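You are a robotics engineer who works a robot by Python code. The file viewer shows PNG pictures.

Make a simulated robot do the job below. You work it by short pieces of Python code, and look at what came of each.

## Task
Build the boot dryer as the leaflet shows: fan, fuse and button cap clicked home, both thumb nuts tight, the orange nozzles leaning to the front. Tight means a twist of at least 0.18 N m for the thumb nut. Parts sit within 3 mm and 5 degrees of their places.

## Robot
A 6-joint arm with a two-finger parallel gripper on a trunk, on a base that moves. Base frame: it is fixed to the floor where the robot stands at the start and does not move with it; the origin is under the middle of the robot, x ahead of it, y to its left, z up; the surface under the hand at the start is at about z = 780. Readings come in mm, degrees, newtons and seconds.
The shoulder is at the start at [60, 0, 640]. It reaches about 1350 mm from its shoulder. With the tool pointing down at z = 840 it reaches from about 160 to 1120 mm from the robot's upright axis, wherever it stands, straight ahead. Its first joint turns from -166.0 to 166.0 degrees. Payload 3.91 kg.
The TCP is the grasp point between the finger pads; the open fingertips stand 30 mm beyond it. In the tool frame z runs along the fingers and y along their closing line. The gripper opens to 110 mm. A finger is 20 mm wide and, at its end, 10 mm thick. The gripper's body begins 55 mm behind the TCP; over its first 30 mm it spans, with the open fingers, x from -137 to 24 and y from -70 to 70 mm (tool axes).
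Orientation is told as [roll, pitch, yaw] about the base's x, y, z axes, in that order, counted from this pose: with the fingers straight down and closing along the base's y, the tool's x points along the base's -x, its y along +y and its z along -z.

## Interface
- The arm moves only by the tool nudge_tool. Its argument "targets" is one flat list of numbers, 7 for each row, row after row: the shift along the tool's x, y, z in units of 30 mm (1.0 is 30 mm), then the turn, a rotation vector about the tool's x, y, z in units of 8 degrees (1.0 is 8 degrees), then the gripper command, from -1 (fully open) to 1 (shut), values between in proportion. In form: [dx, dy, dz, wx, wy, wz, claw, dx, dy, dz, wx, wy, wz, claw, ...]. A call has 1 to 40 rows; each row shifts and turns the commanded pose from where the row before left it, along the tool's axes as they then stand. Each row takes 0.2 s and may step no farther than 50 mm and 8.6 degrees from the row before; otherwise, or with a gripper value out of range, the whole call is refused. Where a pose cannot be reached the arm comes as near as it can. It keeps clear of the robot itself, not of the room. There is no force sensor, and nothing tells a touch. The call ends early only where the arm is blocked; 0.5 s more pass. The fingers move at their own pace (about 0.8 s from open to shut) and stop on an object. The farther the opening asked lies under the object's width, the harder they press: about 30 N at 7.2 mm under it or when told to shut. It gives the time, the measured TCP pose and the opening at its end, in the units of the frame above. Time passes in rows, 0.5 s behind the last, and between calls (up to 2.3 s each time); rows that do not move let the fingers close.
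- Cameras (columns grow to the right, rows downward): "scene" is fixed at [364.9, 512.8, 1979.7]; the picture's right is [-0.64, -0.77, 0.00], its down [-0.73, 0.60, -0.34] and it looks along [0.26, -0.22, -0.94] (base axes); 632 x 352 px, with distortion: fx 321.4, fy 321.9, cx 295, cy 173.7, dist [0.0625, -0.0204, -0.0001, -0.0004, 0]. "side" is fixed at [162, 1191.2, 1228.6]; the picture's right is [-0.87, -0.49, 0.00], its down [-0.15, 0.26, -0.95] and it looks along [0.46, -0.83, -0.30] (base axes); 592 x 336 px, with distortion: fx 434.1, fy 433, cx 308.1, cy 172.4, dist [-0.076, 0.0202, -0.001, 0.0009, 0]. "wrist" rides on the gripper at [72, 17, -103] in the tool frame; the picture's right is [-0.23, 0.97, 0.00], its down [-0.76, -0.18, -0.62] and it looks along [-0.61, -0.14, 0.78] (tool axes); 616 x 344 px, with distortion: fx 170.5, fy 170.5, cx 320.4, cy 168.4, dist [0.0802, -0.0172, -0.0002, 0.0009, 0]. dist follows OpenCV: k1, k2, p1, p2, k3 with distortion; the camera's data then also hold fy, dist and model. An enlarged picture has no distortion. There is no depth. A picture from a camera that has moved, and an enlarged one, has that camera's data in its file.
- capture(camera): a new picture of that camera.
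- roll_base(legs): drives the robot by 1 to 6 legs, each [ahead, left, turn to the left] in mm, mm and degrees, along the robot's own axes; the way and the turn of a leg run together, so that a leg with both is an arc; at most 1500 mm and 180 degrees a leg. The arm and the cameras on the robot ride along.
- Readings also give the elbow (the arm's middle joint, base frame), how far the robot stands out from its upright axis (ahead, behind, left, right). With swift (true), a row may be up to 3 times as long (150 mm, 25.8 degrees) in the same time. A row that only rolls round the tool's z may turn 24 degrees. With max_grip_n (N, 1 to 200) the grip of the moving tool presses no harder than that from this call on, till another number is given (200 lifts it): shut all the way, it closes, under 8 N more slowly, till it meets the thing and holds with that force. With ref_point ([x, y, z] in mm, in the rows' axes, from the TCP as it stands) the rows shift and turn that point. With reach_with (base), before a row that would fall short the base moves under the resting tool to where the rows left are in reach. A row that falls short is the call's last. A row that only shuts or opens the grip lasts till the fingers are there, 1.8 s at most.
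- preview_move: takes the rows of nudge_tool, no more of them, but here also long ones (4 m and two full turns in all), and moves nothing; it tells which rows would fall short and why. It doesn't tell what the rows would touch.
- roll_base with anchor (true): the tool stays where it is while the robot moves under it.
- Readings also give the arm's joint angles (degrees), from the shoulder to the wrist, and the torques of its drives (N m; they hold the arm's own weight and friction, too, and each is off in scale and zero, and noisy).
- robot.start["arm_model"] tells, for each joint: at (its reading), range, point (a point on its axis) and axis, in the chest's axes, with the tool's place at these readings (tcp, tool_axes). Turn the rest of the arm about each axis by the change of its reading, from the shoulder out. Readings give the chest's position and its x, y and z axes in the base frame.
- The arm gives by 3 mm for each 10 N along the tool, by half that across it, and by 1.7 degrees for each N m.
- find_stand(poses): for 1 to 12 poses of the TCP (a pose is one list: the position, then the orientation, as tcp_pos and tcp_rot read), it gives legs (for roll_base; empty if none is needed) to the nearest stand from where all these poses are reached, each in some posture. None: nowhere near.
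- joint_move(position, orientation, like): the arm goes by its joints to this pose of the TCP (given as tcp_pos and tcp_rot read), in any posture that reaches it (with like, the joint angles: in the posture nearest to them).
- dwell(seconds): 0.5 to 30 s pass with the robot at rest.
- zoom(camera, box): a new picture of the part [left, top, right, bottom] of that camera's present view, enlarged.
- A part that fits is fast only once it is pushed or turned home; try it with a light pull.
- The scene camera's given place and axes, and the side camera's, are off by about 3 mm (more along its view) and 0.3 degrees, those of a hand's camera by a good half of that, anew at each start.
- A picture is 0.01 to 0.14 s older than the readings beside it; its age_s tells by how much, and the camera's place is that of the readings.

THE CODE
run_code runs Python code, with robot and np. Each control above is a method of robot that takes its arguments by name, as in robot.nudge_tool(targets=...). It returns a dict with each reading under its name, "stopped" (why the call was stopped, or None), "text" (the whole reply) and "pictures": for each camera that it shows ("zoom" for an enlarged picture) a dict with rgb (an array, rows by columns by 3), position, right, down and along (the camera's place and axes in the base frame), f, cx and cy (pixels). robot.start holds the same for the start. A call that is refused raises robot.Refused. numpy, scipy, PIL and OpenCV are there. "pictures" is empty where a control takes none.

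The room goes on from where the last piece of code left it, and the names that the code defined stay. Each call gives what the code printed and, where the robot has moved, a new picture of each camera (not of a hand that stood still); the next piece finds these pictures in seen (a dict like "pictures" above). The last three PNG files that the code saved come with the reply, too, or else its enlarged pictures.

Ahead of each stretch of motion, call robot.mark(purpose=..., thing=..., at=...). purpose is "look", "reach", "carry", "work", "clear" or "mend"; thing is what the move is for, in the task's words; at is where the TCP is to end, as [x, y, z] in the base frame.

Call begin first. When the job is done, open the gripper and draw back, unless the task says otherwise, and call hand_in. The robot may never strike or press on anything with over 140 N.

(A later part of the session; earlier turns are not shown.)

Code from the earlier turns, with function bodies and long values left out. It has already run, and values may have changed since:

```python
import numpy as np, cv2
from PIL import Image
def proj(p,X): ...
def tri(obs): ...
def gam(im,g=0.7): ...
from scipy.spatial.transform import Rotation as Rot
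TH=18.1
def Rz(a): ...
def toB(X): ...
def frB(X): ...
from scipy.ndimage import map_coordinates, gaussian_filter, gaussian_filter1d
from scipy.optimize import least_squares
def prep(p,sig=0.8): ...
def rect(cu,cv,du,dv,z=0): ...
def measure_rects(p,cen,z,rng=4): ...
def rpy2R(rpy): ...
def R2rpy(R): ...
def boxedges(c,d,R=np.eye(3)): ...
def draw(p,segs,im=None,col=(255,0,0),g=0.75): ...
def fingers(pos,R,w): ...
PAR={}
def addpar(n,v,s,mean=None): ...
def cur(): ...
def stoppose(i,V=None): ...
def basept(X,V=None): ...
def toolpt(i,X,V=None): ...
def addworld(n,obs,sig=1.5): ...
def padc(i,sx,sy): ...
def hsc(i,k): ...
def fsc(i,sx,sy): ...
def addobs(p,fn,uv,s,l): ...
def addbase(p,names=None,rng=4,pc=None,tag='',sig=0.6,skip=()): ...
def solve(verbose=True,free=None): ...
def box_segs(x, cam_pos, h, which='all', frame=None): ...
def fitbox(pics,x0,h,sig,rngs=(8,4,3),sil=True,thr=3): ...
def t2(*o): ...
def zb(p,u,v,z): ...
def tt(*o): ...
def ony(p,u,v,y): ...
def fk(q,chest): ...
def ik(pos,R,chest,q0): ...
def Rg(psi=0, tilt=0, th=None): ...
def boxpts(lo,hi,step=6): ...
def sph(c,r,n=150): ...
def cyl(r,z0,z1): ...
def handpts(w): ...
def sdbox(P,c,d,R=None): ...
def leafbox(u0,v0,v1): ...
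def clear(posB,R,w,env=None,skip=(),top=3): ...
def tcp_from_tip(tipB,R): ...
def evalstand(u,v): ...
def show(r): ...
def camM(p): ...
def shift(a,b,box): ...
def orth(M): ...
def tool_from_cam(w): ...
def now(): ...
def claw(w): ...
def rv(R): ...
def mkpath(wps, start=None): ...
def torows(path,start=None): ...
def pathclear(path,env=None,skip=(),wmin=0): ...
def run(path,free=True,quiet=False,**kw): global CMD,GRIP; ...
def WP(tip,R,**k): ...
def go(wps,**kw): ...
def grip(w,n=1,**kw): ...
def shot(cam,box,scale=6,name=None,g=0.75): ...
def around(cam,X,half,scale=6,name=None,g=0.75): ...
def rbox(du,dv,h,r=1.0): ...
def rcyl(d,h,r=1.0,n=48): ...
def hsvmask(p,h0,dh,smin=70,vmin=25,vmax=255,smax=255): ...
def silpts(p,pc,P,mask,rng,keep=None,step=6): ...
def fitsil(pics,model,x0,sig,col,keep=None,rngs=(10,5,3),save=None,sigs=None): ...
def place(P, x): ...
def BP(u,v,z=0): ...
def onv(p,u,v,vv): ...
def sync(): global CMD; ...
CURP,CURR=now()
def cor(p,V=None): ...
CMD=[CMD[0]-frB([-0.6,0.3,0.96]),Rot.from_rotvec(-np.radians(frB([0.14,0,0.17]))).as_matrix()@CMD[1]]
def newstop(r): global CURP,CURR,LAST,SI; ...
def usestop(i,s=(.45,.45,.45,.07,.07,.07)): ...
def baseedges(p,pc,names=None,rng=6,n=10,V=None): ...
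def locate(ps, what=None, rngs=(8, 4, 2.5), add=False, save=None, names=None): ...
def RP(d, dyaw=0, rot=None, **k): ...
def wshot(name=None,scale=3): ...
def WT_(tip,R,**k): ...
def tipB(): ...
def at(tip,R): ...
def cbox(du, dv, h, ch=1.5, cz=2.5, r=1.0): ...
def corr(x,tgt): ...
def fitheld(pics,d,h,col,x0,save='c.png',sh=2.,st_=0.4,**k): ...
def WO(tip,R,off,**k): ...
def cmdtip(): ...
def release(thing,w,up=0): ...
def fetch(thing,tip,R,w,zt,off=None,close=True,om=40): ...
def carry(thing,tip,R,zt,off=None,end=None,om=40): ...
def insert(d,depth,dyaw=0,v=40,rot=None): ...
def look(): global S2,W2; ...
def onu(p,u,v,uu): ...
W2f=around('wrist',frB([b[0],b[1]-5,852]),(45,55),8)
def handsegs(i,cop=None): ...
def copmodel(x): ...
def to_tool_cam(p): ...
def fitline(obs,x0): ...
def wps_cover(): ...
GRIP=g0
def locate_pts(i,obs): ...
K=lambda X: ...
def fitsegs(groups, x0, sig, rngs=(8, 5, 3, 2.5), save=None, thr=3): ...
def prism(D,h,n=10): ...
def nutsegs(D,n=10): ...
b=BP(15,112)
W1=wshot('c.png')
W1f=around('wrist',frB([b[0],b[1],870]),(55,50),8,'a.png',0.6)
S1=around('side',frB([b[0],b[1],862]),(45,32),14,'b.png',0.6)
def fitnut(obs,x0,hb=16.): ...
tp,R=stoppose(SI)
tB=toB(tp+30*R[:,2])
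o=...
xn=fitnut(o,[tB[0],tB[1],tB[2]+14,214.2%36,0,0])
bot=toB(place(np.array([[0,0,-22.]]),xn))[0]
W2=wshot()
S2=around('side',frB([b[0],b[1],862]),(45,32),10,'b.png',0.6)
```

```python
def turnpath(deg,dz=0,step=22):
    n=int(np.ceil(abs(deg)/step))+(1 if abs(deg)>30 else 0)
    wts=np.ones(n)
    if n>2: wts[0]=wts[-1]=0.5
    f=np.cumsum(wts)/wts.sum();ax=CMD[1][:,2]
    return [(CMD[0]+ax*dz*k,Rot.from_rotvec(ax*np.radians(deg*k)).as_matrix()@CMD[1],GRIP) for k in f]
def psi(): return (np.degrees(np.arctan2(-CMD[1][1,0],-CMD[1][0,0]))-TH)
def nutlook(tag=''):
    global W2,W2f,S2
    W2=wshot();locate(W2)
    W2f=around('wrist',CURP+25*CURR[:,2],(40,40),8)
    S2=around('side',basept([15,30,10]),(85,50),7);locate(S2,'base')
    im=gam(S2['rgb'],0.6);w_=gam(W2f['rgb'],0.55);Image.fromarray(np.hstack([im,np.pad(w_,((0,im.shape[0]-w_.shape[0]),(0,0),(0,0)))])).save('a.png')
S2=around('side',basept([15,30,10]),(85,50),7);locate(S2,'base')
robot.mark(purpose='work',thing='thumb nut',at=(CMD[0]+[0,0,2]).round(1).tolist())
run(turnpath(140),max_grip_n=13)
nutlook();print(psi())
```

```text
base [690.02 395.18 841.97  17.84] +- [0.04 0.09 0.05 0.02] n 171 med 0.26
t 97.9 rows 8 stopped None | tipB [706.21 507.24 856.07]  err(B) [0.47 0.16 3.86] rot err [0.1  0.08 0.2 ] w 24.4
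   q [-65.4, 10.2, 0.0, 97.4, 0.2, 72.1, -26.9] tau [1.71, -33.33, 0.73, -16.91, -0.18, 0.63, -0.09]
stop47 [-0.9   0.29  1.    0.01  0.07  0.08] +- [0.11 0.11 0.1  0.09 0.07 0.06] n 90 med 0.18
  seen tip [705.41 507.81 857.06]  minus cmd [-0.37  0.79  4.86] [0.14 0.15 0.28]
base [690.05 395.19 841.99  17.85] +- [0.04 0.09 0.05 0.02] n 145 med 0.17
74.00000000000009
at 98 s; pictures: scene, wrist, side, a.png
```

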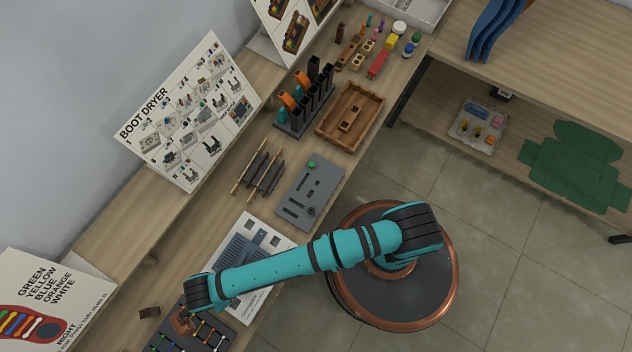

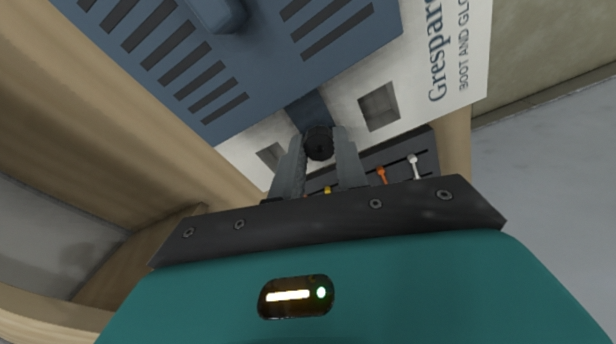

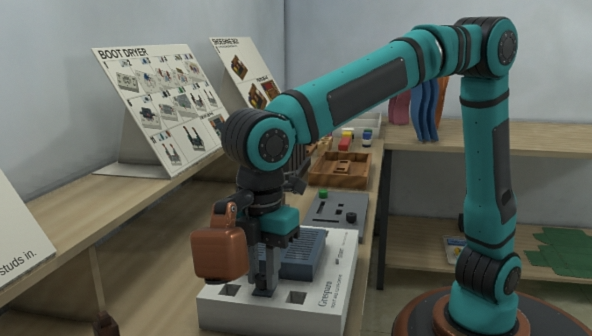

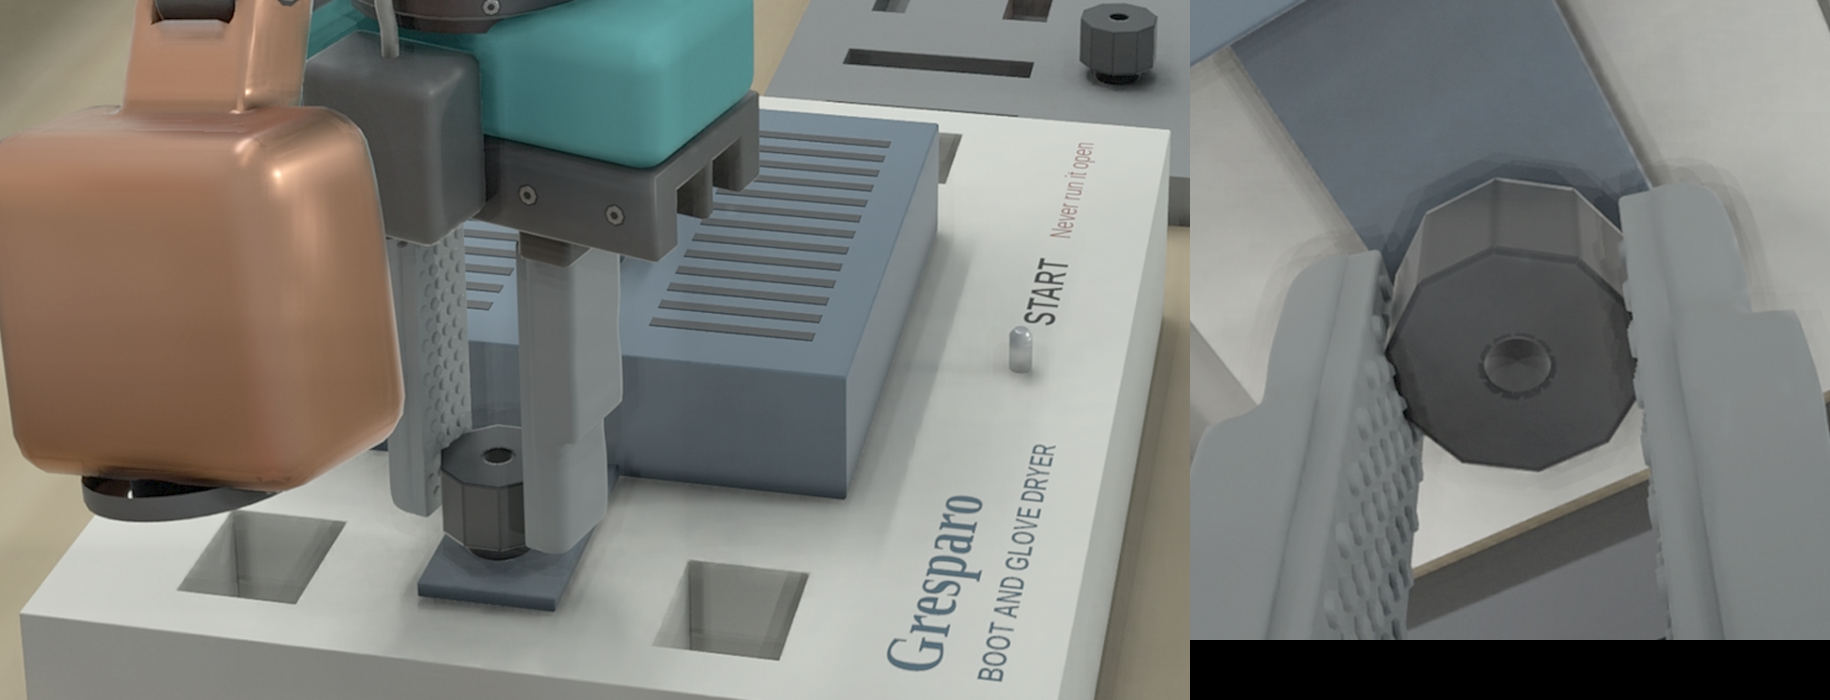

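```python
PAR['base'][0]=np.array([690.04,395.2,842.0,17.85])
Wref=W2f
run(turnpath(194))
nutlook();print(psi())
```

```text
t 100.5 rows 10 stopped None | tipB [705.82 507.1  856.36]  err(B) [-0.16  0.1   4.16] rot err [-0.04 -0.38  0.19] w 24.4
   q [-65.5, 10.1, 0.0, 97.6, -0.3, 71.9, 167.4] tau [-0.87, -33.2, 0.05, -16.34, 0.38, 0.74, -0.42]
stop48 [-0.28 -0.42  0.09  0.02 -0.05  0.17] +- [0.09 0.08 0.12 0.09 0.07 0.03] n 121 med 0.14
  seen tip [705.46 506.78 856.46]  minus cmd [-0.33 -0.24  4.26] [-0.04 -0.44  0.36]
base [690.01 395.18 841.97  17.84] +- [0.04 0.09 0.05 0.02] n 156 med 0.24
-119.99999999999983
at 100 s; pictures: scene, wrist, side, a.png
```

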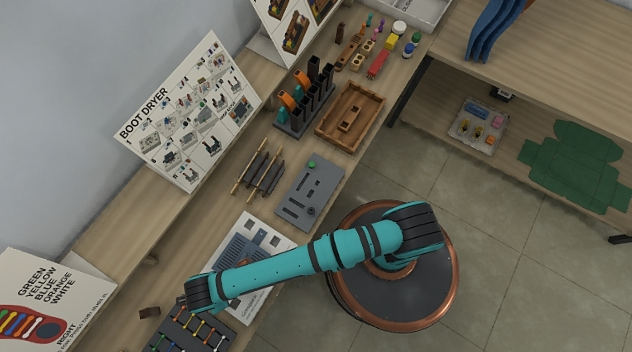

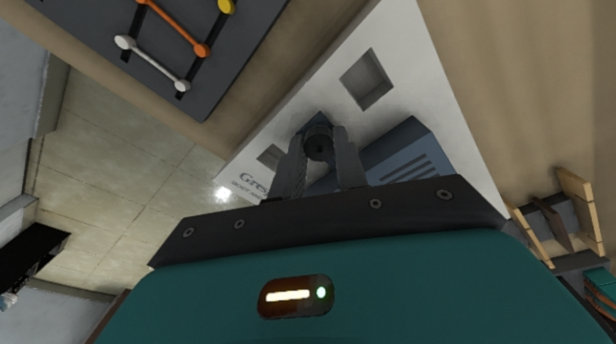

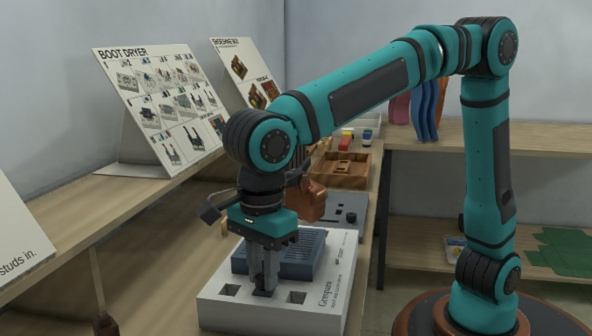

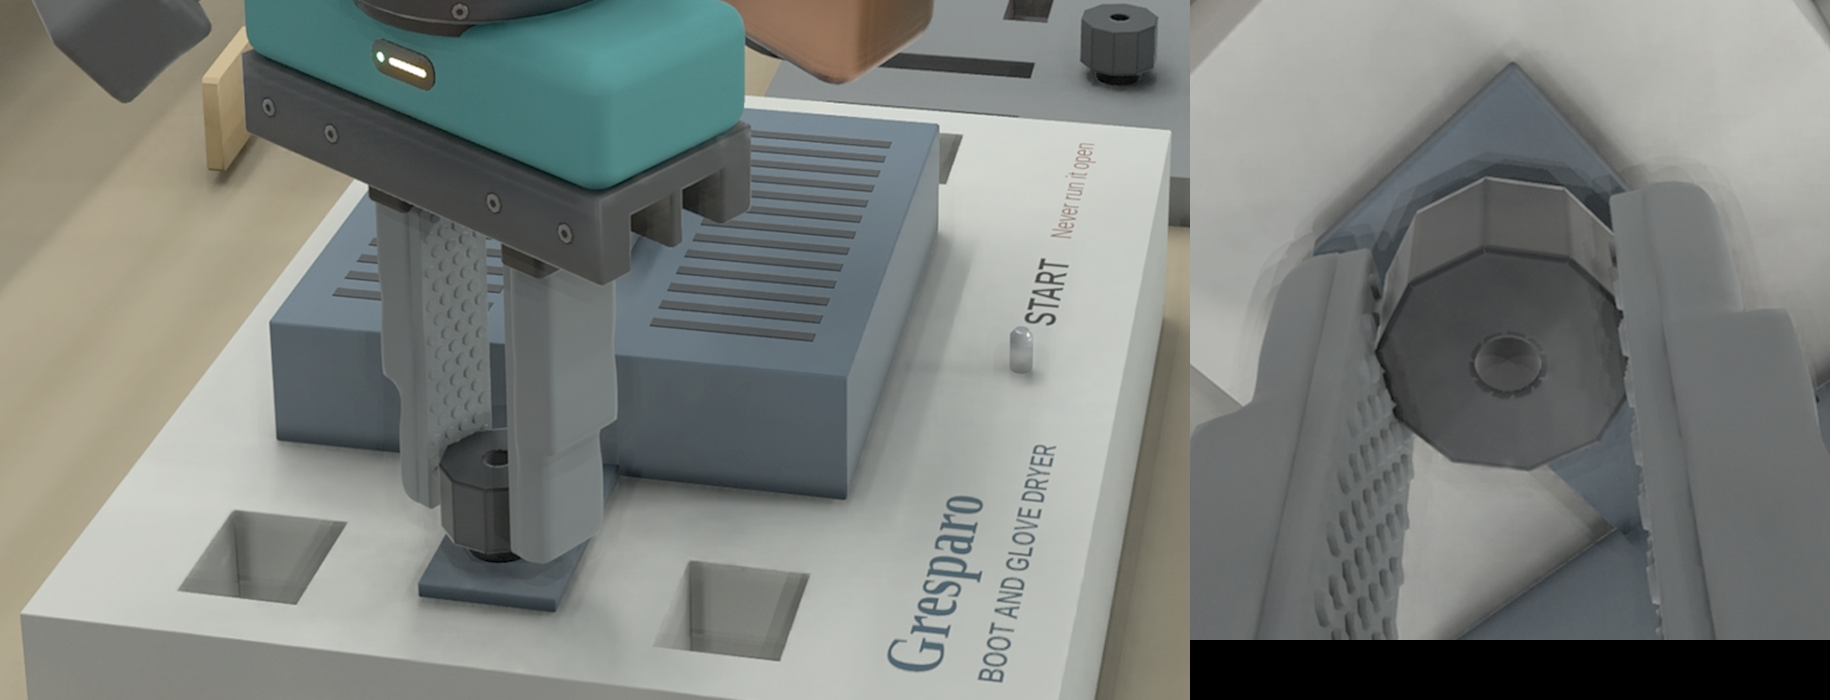

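```python
def taus(n=3):
    TT=np.array([robot.dwell(seconds=0.5)['joint torques'] for i in range(n)])
    with np.printoptions(precision=2): print('tau7',TT[:,6],'mean',TT.mean(0))
    return TT.mean(0)
taus(2)
S3=around('side',basept([15,112,12]),(16,14),30,'a.png',0.5)
im=draw(cor(S3),[(basept([15+8*np.cos(a),112+8*np.sin(a),z]),basept([15+8*np.cos(a+.2),112+8*np.sin(a+.2),z])) for z in(3,) for a in np.arange(0,6.3,.2)],g=0.5)
Image.fromarray(im).save('a.png')
```

```text
tau7 [-0.14 -0.01] mean [ -0.15 -32.94   0.77 -16.62   0.34   0.69  -0.08]
at 101 s; pictures: scene, wrist, side, a.png
```

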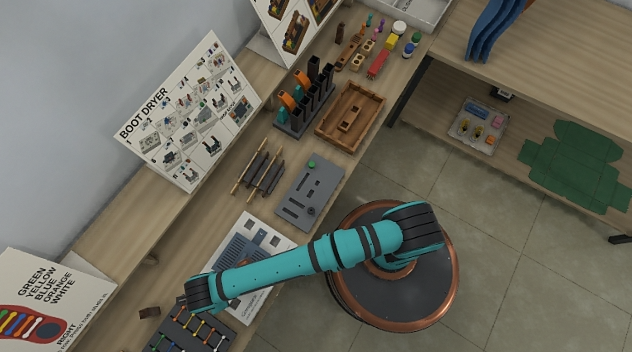

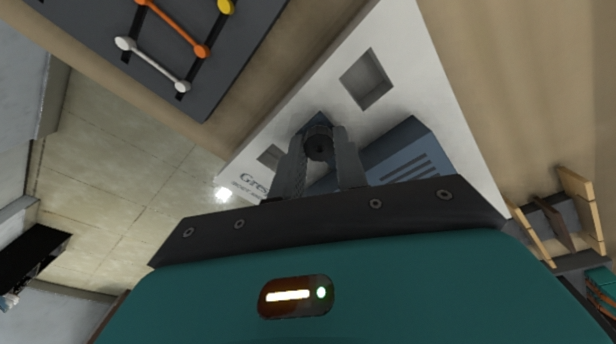

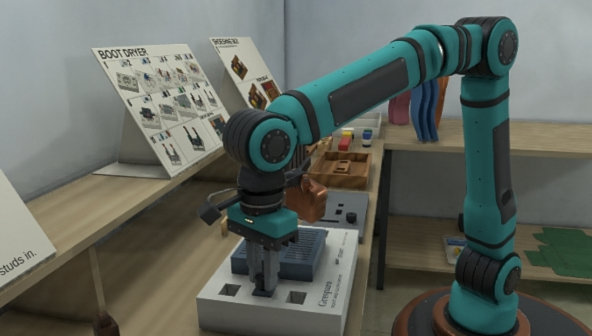

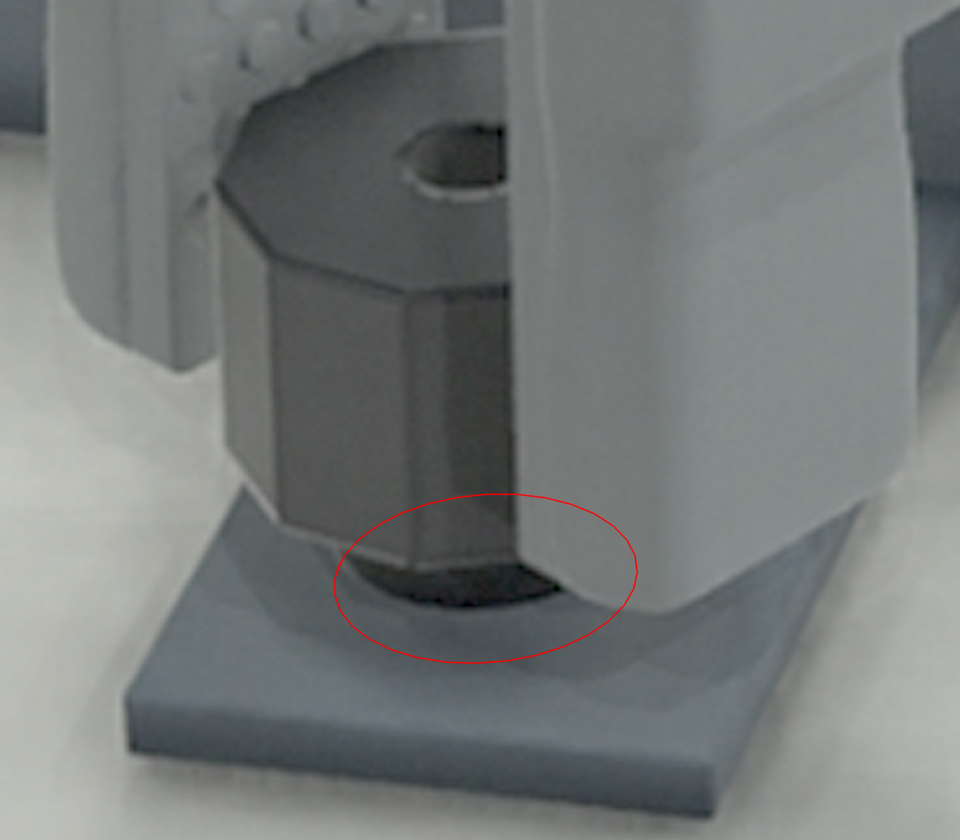

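```python
b=BP(15,112)
print('nut top',onv(S3,467,162,b[1]),'ear top',onv(S3,125,697,BP(15,128)[1]),onv(S3,714,760,BP(15,128)[1]),'ear bottom',onv(S3,128,750,BP(15,128)[1]))
def rewind(deg=324,w=36):
    global GRIP
    p=[(CMD[0],CMD[1],w)];GRIP=w
    p+=turnpath(-deg,step=23.5);p.append((p[-1][0],p[-1][1],0))
    return run(p)
rewind()
run(turnpath(200,dz=0.7))
nutlook();print(psi())
```

```text
nut top [705.7 507.1 870. ] ear top [720.2 523.1 846.2] [688.5 523.1 846.3] ear bottom [720.2 523.1 843. ]
t 106.0 rows 17 stopped None | tipB [706.03 507.47 853.35]  err(B) [0.17 0.4  1.15] rot err [ 0.09 -0.14  0.2 ] w 25.7
   q [-65.5, 10.1, 0.0, 97.7, -0.2, 71.8, -156.7] tau [-0.43, -35.81, 0.15, -18.97, 0.25, 1.13, -0.14]
t 108.7 rows 11 stopped None | tipB [705.04 506.89 852.59]  err(B) [-0.57 -0.15  1.09] rot err [ 0.03  0.34 -0.2 ] w 24.5
   q [-65.4, 10.3, 0.0, 97.6, 0.2, 72.0, 43.5] tau [0.97, -34.6, 0.74, -20.43, -0.33, -0.02, -0.25]
stop50 [-0.38  0.21  1.08  0.11  0.02  0.08] +- [0.08 0.07 0.15 0.04 0.07 0.05] n 109 med 0.18
  seen tip [704.76 507.26 853.67]  minus cmd [-1.03  0.24  2.17] [ 0.14  0.33 -0.12]
base [690.03 395.19 841.98  17.84] +- [0.04 0.09 0.05 0.02] n 168 med 0.23
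4.000000000000146
at 109 s; pictures: scene, wrist, side, a.png
```

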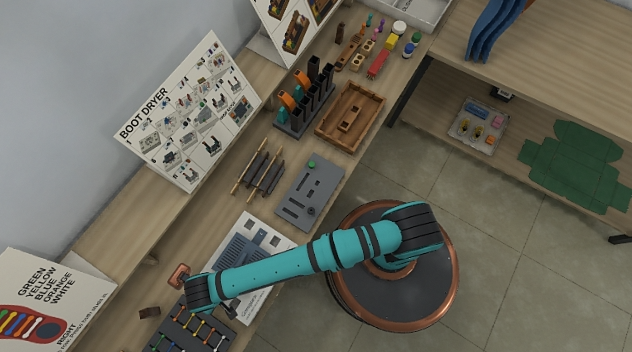

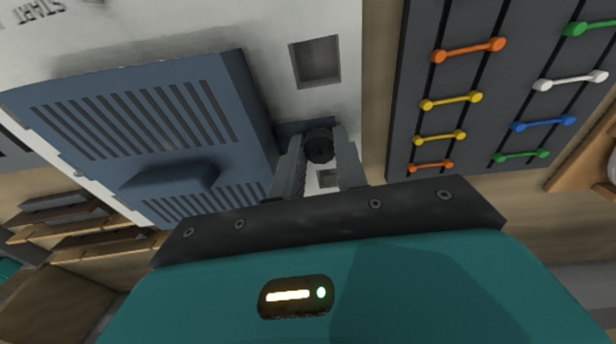

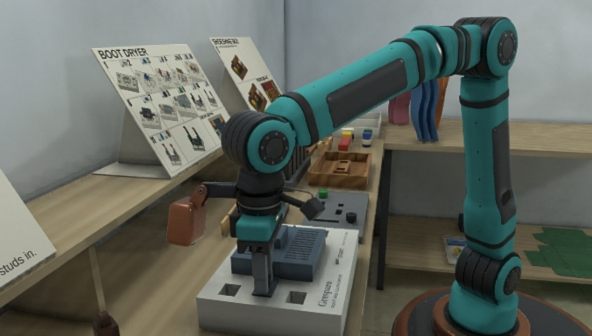

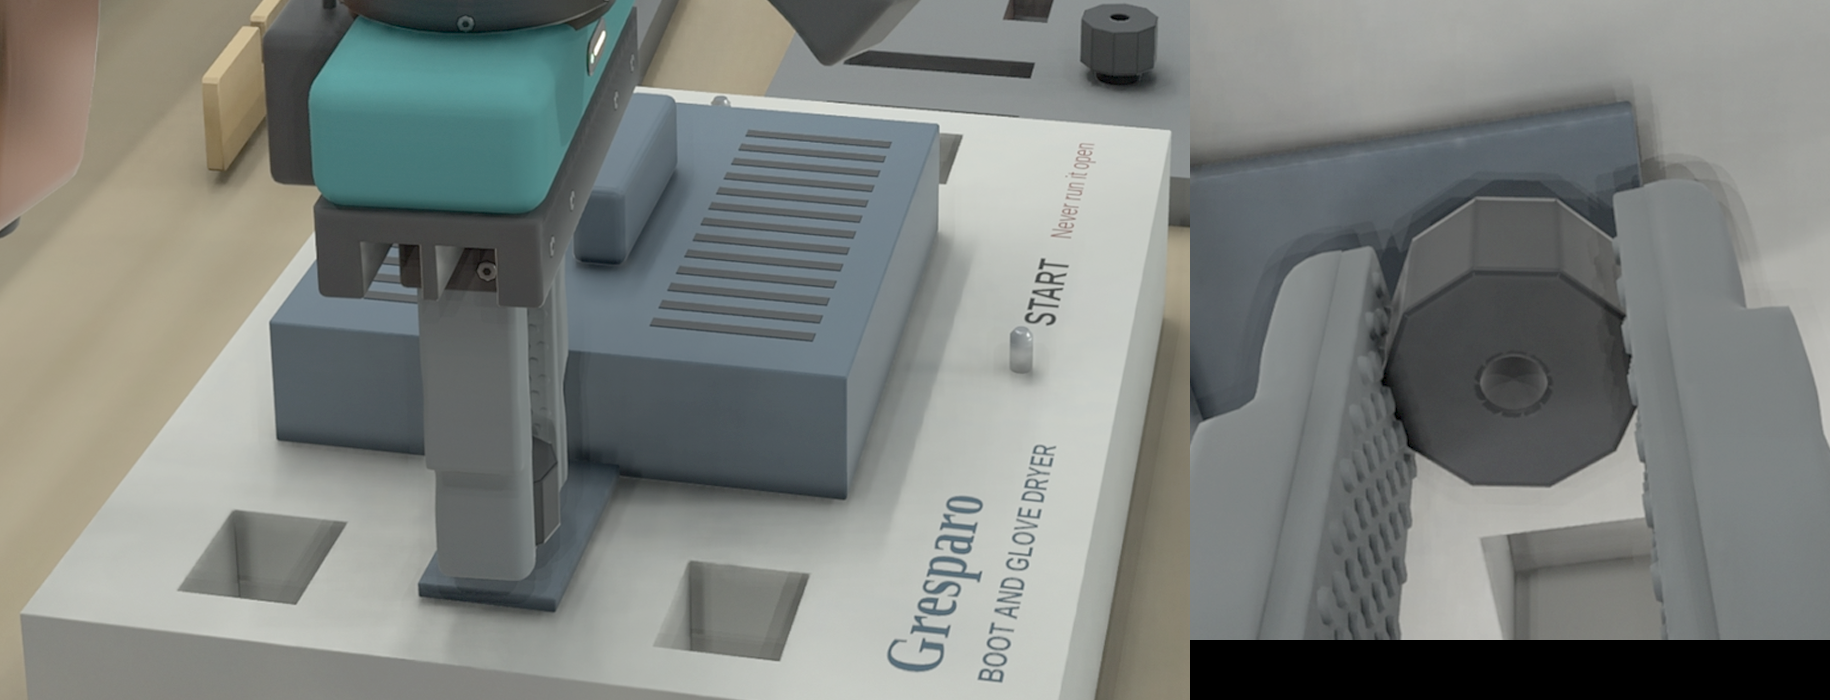

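```python
taus(2)
def nuttop(p,guess_z,b):
    # nut top face from the wrist picture, on the stud's axis
    best=None;pc=cor(p);g=prep(p).mean(2)
    for z in np.arange(guess_z-2,guess_z+2.1,0.25):
      for yaw in range(0,36,2):
        P=place(prism(27.0,0)[:10],[b[0],b[1],z,yaw]);q=proj(pc,P);t_=np.linspace(0.1,.9,8)[:,None,None];Q=(q+t_*(np.roll(q,-1,0)-q)).reshape(-1,2)
        c=q.mean(0);f=lambda k:map_coordinates(g,(c+(Q-c)*k).T[::-1],order=1)
        sc=np.clip(np.minimum(f(0.955),f(1.045))-f(1),-2,6).sum()
        if best is None or sc>best[0]: best=(sc,z,yaw)
    return best
W2f=around('wrist',CURP+25*CURR[:,2],(40,40),8)
print(nuttop(W2f,869,b),psi()%36)
tp,R=stoppose(SI);tB=toB(tp+30*R[:,2])
o=[(W2f,np.array(v)-[1190,0],0) for v in[(1473,271),(1561,272),(1405,312),(1463,484),(1557,486),(1616,453)]]+[(W2f,np.array(v)-[1190,0],1) for v in[(1475,196),(1556,198),(1413,238)]]+[(W2f,np.array((1514,384))-[1190,0],2)]
def nutz(o,z0):
    P=np.vstack([prism(27.3,16),[[0,0,0]]]);x=np.array([b[0],b[1],z0,psi()%36]);pcs=[cor(p) for p,uv,k in o]
    idx=[int(np.argmin(np.linalg.norm(proj(pc,place(P,x))-uv,axis=1)+1e3*(np.array([0]*10+[1]*10+[2])!=k))) for (p,uv,k),pc in zip(o,pcs)]
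    s=least_squares(lambda y:np.concatenate([(y[:2]-b[:2])/0.15]+[(proj(pc,place(P[i:i+1],y))[0]-uv)/2 for (p,uv,k),i,pc in zip(o,idx,pcs)]),x);return s.x
print(nutz(o,869))
```

```text
tau7 [-0.27 -0.12] mean [  1.11 -35.19   0.5  -19.96  -0.18  -0.48  -0.2 ]
(np.float64(89.47859686716865), np.float64(870.5), 6) 4.000000000000146
[705.6 507.2 869.7   7.1]
at 110 s; pictures: scene, wrist, side, 1062_zoom.png, 1063_zoom.png
```

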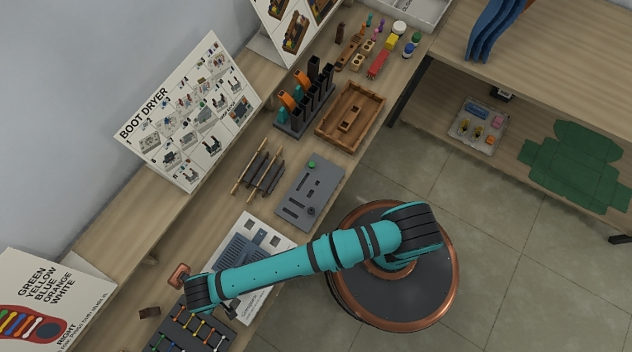

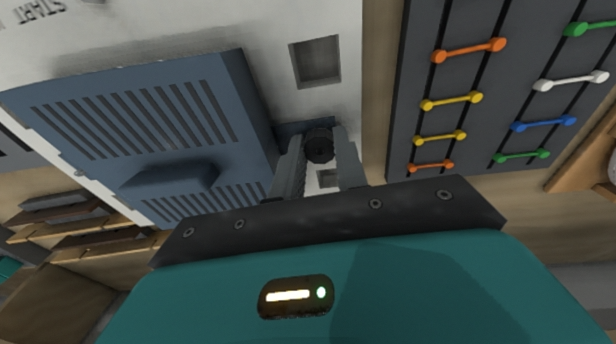

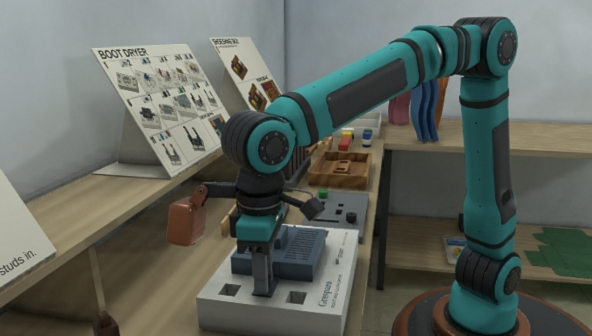

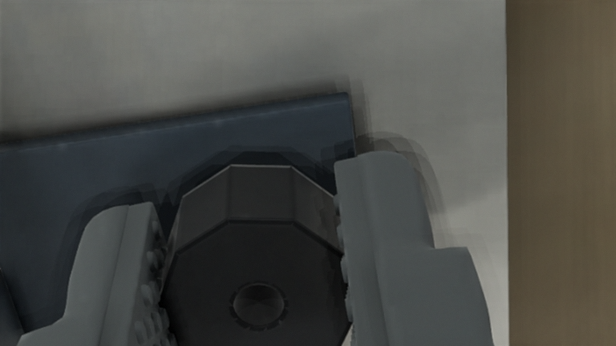

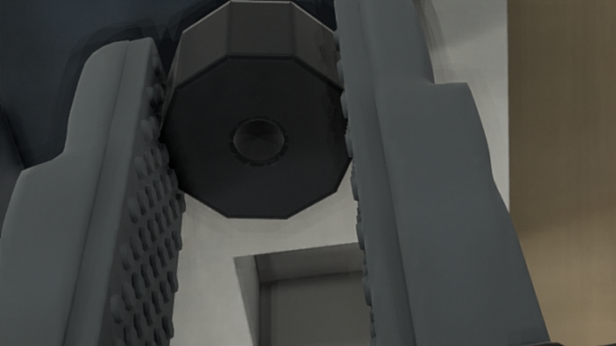

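```python
run(turnpath(124,dz=0.45))
taus(2);nutlook();print(psi())
S4=around('side',basept([15,112,12]),(16,14),30)
Image.fromarray(np.hstack([gam(S3['rgb'],0.5),gam(S4['rgb'],0.5)])).save('b.png')
```

```text
t 111.7 rows 7 stopped None | tipB [706.19 507.59 853.28]  err(B) [0.35 0.51 2.23] rot err [ 0.12 -0.1  -0.04] w 24.5
   q [-65.4, 10.2, 0.0, 97.7, 0.0, 71.7, 167.4] tau [0.28, -36.15, 0.07, -18.57, 0.11, 1.16, -0.36]
tau7 [-0.16 -0.15] mean [ -0.11 -35.83   1.07 -18.57   0.24   1.02  -0.15]
stop51 [-0.35 -0.05  0.    0.07 -0.05 -0.04] +- [0.09 0.07 0.13 0.09 0.07 0.03] n 117 med 0.14
  seen tip [705.88 507.67 853.28]  minus cmd [0.09 0.65 2.23] [ 0.17 -0.16 -0.08]
base [690.03 395.16 841.97  17.83] +- [0.04 0.09 0.05 0.02] n 154 med 0.23
-119.9999999999998
at 113 s; pictures: scene, wrist, side, a.png, b.png
```

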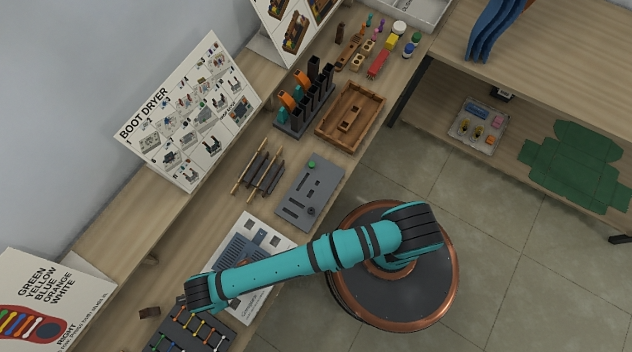

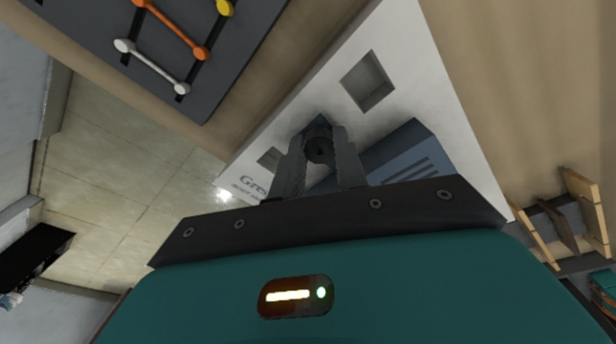

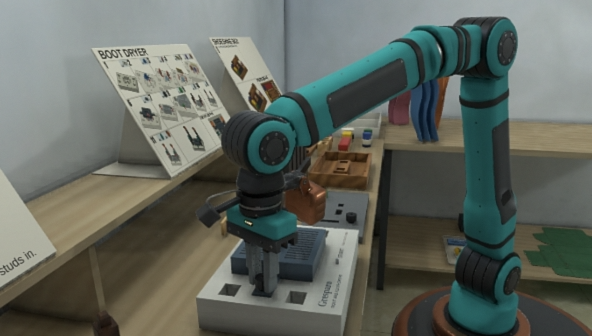

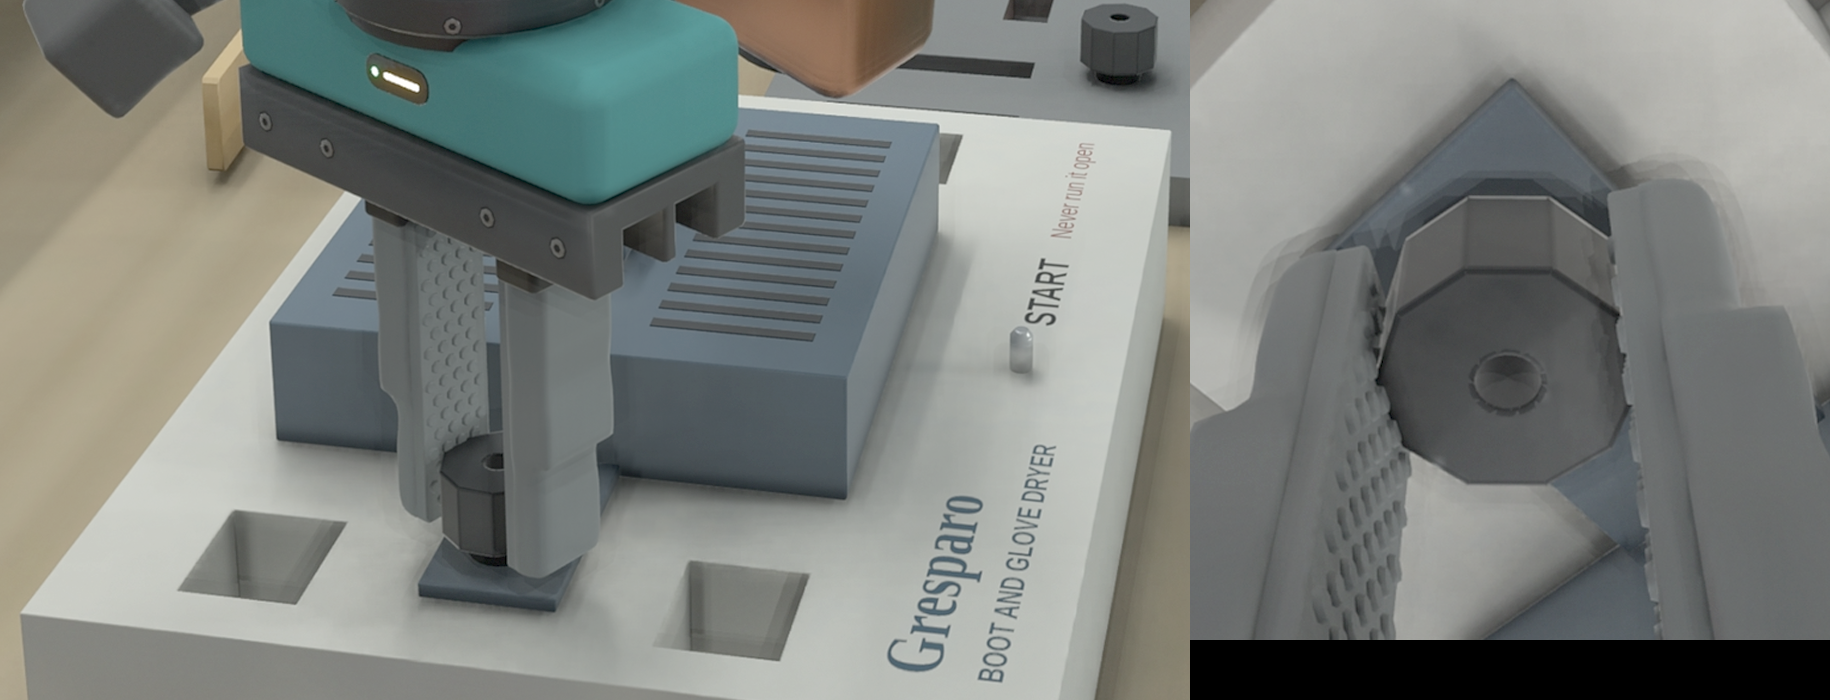

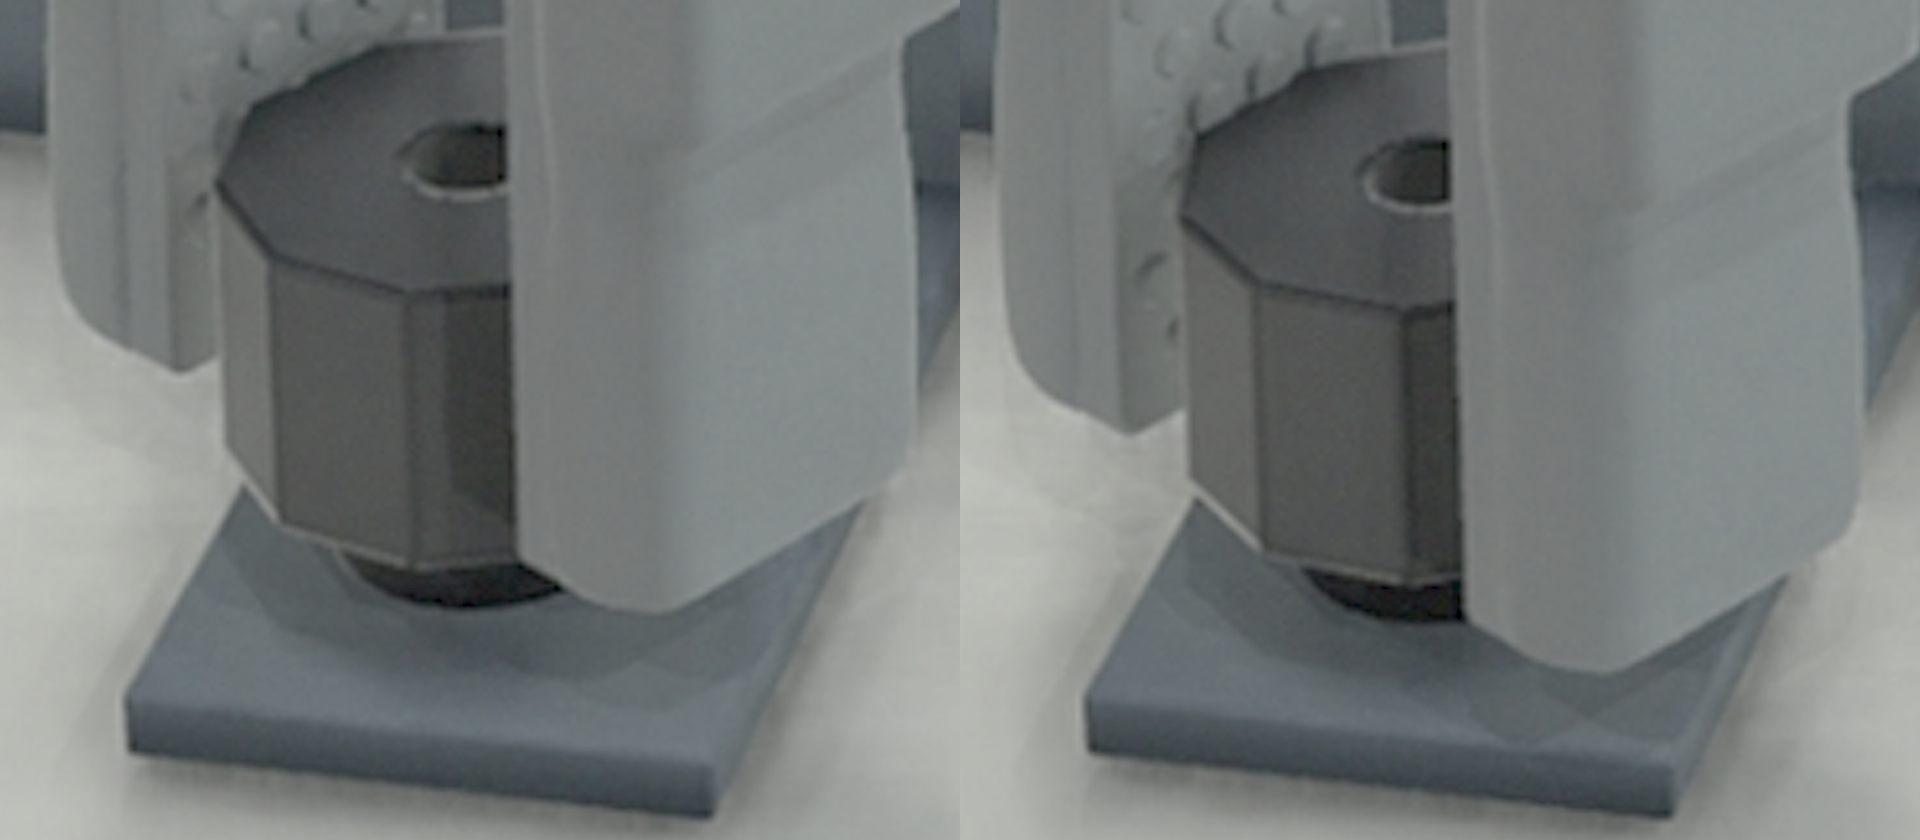

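```python
print('cover bottom corner',t2((W1,1074,178),(S1,186,351)),'top',t2((W1,1121,204),(S1,171,115)),'ear top',t2((W1f,366,141),(S1,469,637)))
def rewind(deg=324,w=36):
    global GRIP
    p=[(CMD[0],CMD[1],w)];GRIP=w
    p+=turnpath(-deg,step=23.5);p+=[(p[-1][0],p[-1][1],w)]*1+[(p[-1][0],p[-1][1],0)]*2
    return run(p)
rewind(329)
run(turnpath(205,dz=0.55));taus(2)
nutlook();print(psi())
```

```text
cover bottom corner (array([775. , 464.6, 842.2]), np.float64(0.2)) top (array([774.6, 465.6, 875. ]), np.float64(0.4)) ear top (array([720.6, 522.3, 845.5]), np.float64(4.6))
t 117.4 rows 19 stopped None | tipB [706.22 506.8  852.1 ]  err(B) [ 0.42 -0.29  1.05] rot err [ 0.14 -0.04  0.04] w 26.1
   q [-65.4, 10.2, 0.0, 97.9, 0.1, 71.7, -161.7] tau [0.16, -36.4, 0.3, -21.11, 0.22, 0.35, -0.09]
t 120.1 rows 11 stopped None | tipB [706.18 506.46 851.99]  err(B) [ 0.47 -0.59  1.49] rot err [ 0.05  0.14 -0.32] w 25.9
   q [-65.4, 10.3, 0.0, 97.8, 0.0, 71.7, 43.7] tau [-1.23, -35.61, 0.79, -19.37, 0.48, 0.86, -0.31]
tau7 [-0.21 -0.18] mean [ -0.76 -36.06  -0.21 -18.93   0.45   0.67  -0.2 ]
stop53 [-0.7   0.62  0.17  0.1  -0.01 -0.01] +- [0.08 0.07 0.14 0.04 0.07 0.05] n 109 med 0.2
  seen tip [705.73 507.32 852.16]  minus cmd [-0.06  0.3   1.66] [ 0.15  0.1  -0.33]
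base [690.03 395.18 841.98  17.84] +- [0.04 0.09 0.05 0.02] n 166 med 0.23
4.000000000000153
at 121 s; pictures: scene, wrist, side, a.png
```

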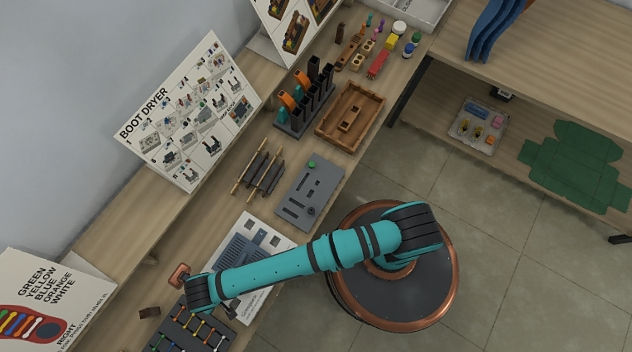

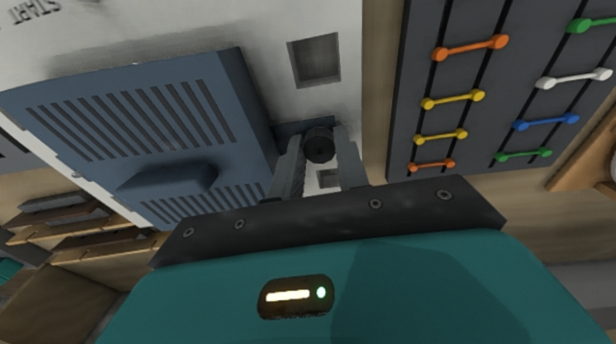

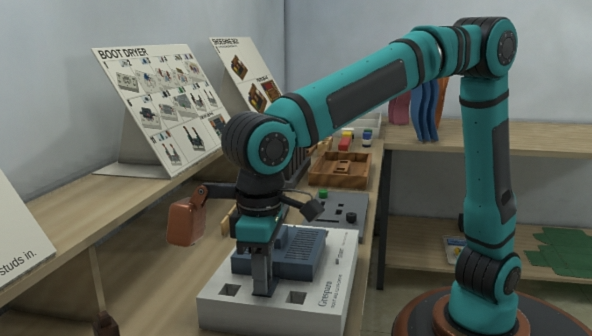

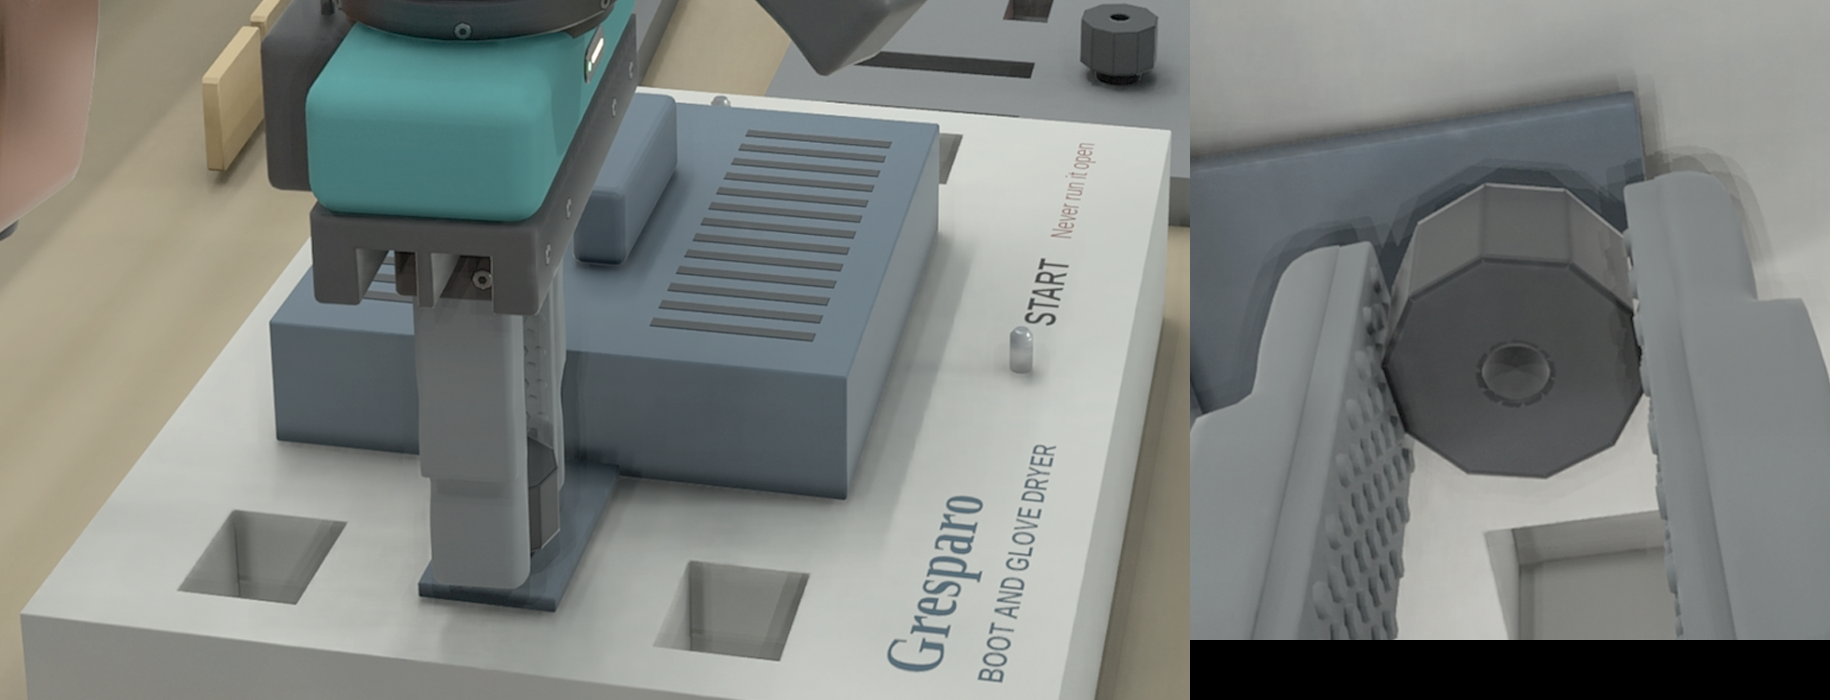

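```python
run(turnpath(124,dz=0.35))
taus(2);nutlook();print(psi())
S5=around('side',basept([15,112,12]),(16,14),30)
Image.fromarray(np.hstack([gam(S4['rgb'],0.5),gam(S5['rgb'],0.5)])).save('b.png')
```

```text
t 123.0 rows 7 stopped None | tipB [705.76 506.48 851.93]  err(B) [-0.24 -0.47  1.78] rot err [-0.13 -0.41 -0.39] w 25.8
   q [-65.5, 10.2, 0.0, 97.9, -0.4, 71.5, 168.0] tau [-0.7, -36.3, 0.86, -17.91, 0.67, 1.37, -0.2]
tau7 [-0.13 -0.22] mean [ -0.4  -36.12   0.29 -18.36   0.46   1.1   -0.17]
stop54 [-0.37  0.36 -0.11  0.05 -0.07  0.01] +- [0.09 0.07 0.13 0.09 0.07 0.03] n 115 med 0.12
  seen tip [705.56 506.96 851.81]  minus cmd [-0.22 -0.06  1.66] [-0.11 -0.49 -0.37]
base [690.03 395.15 841.97  17.83] +- [0.04 0.09 0.05 0.02] n 153 med 0.24
-119.99999999999977
at 124 s; pictures: scene, wrist, side, a.png, b.png
```

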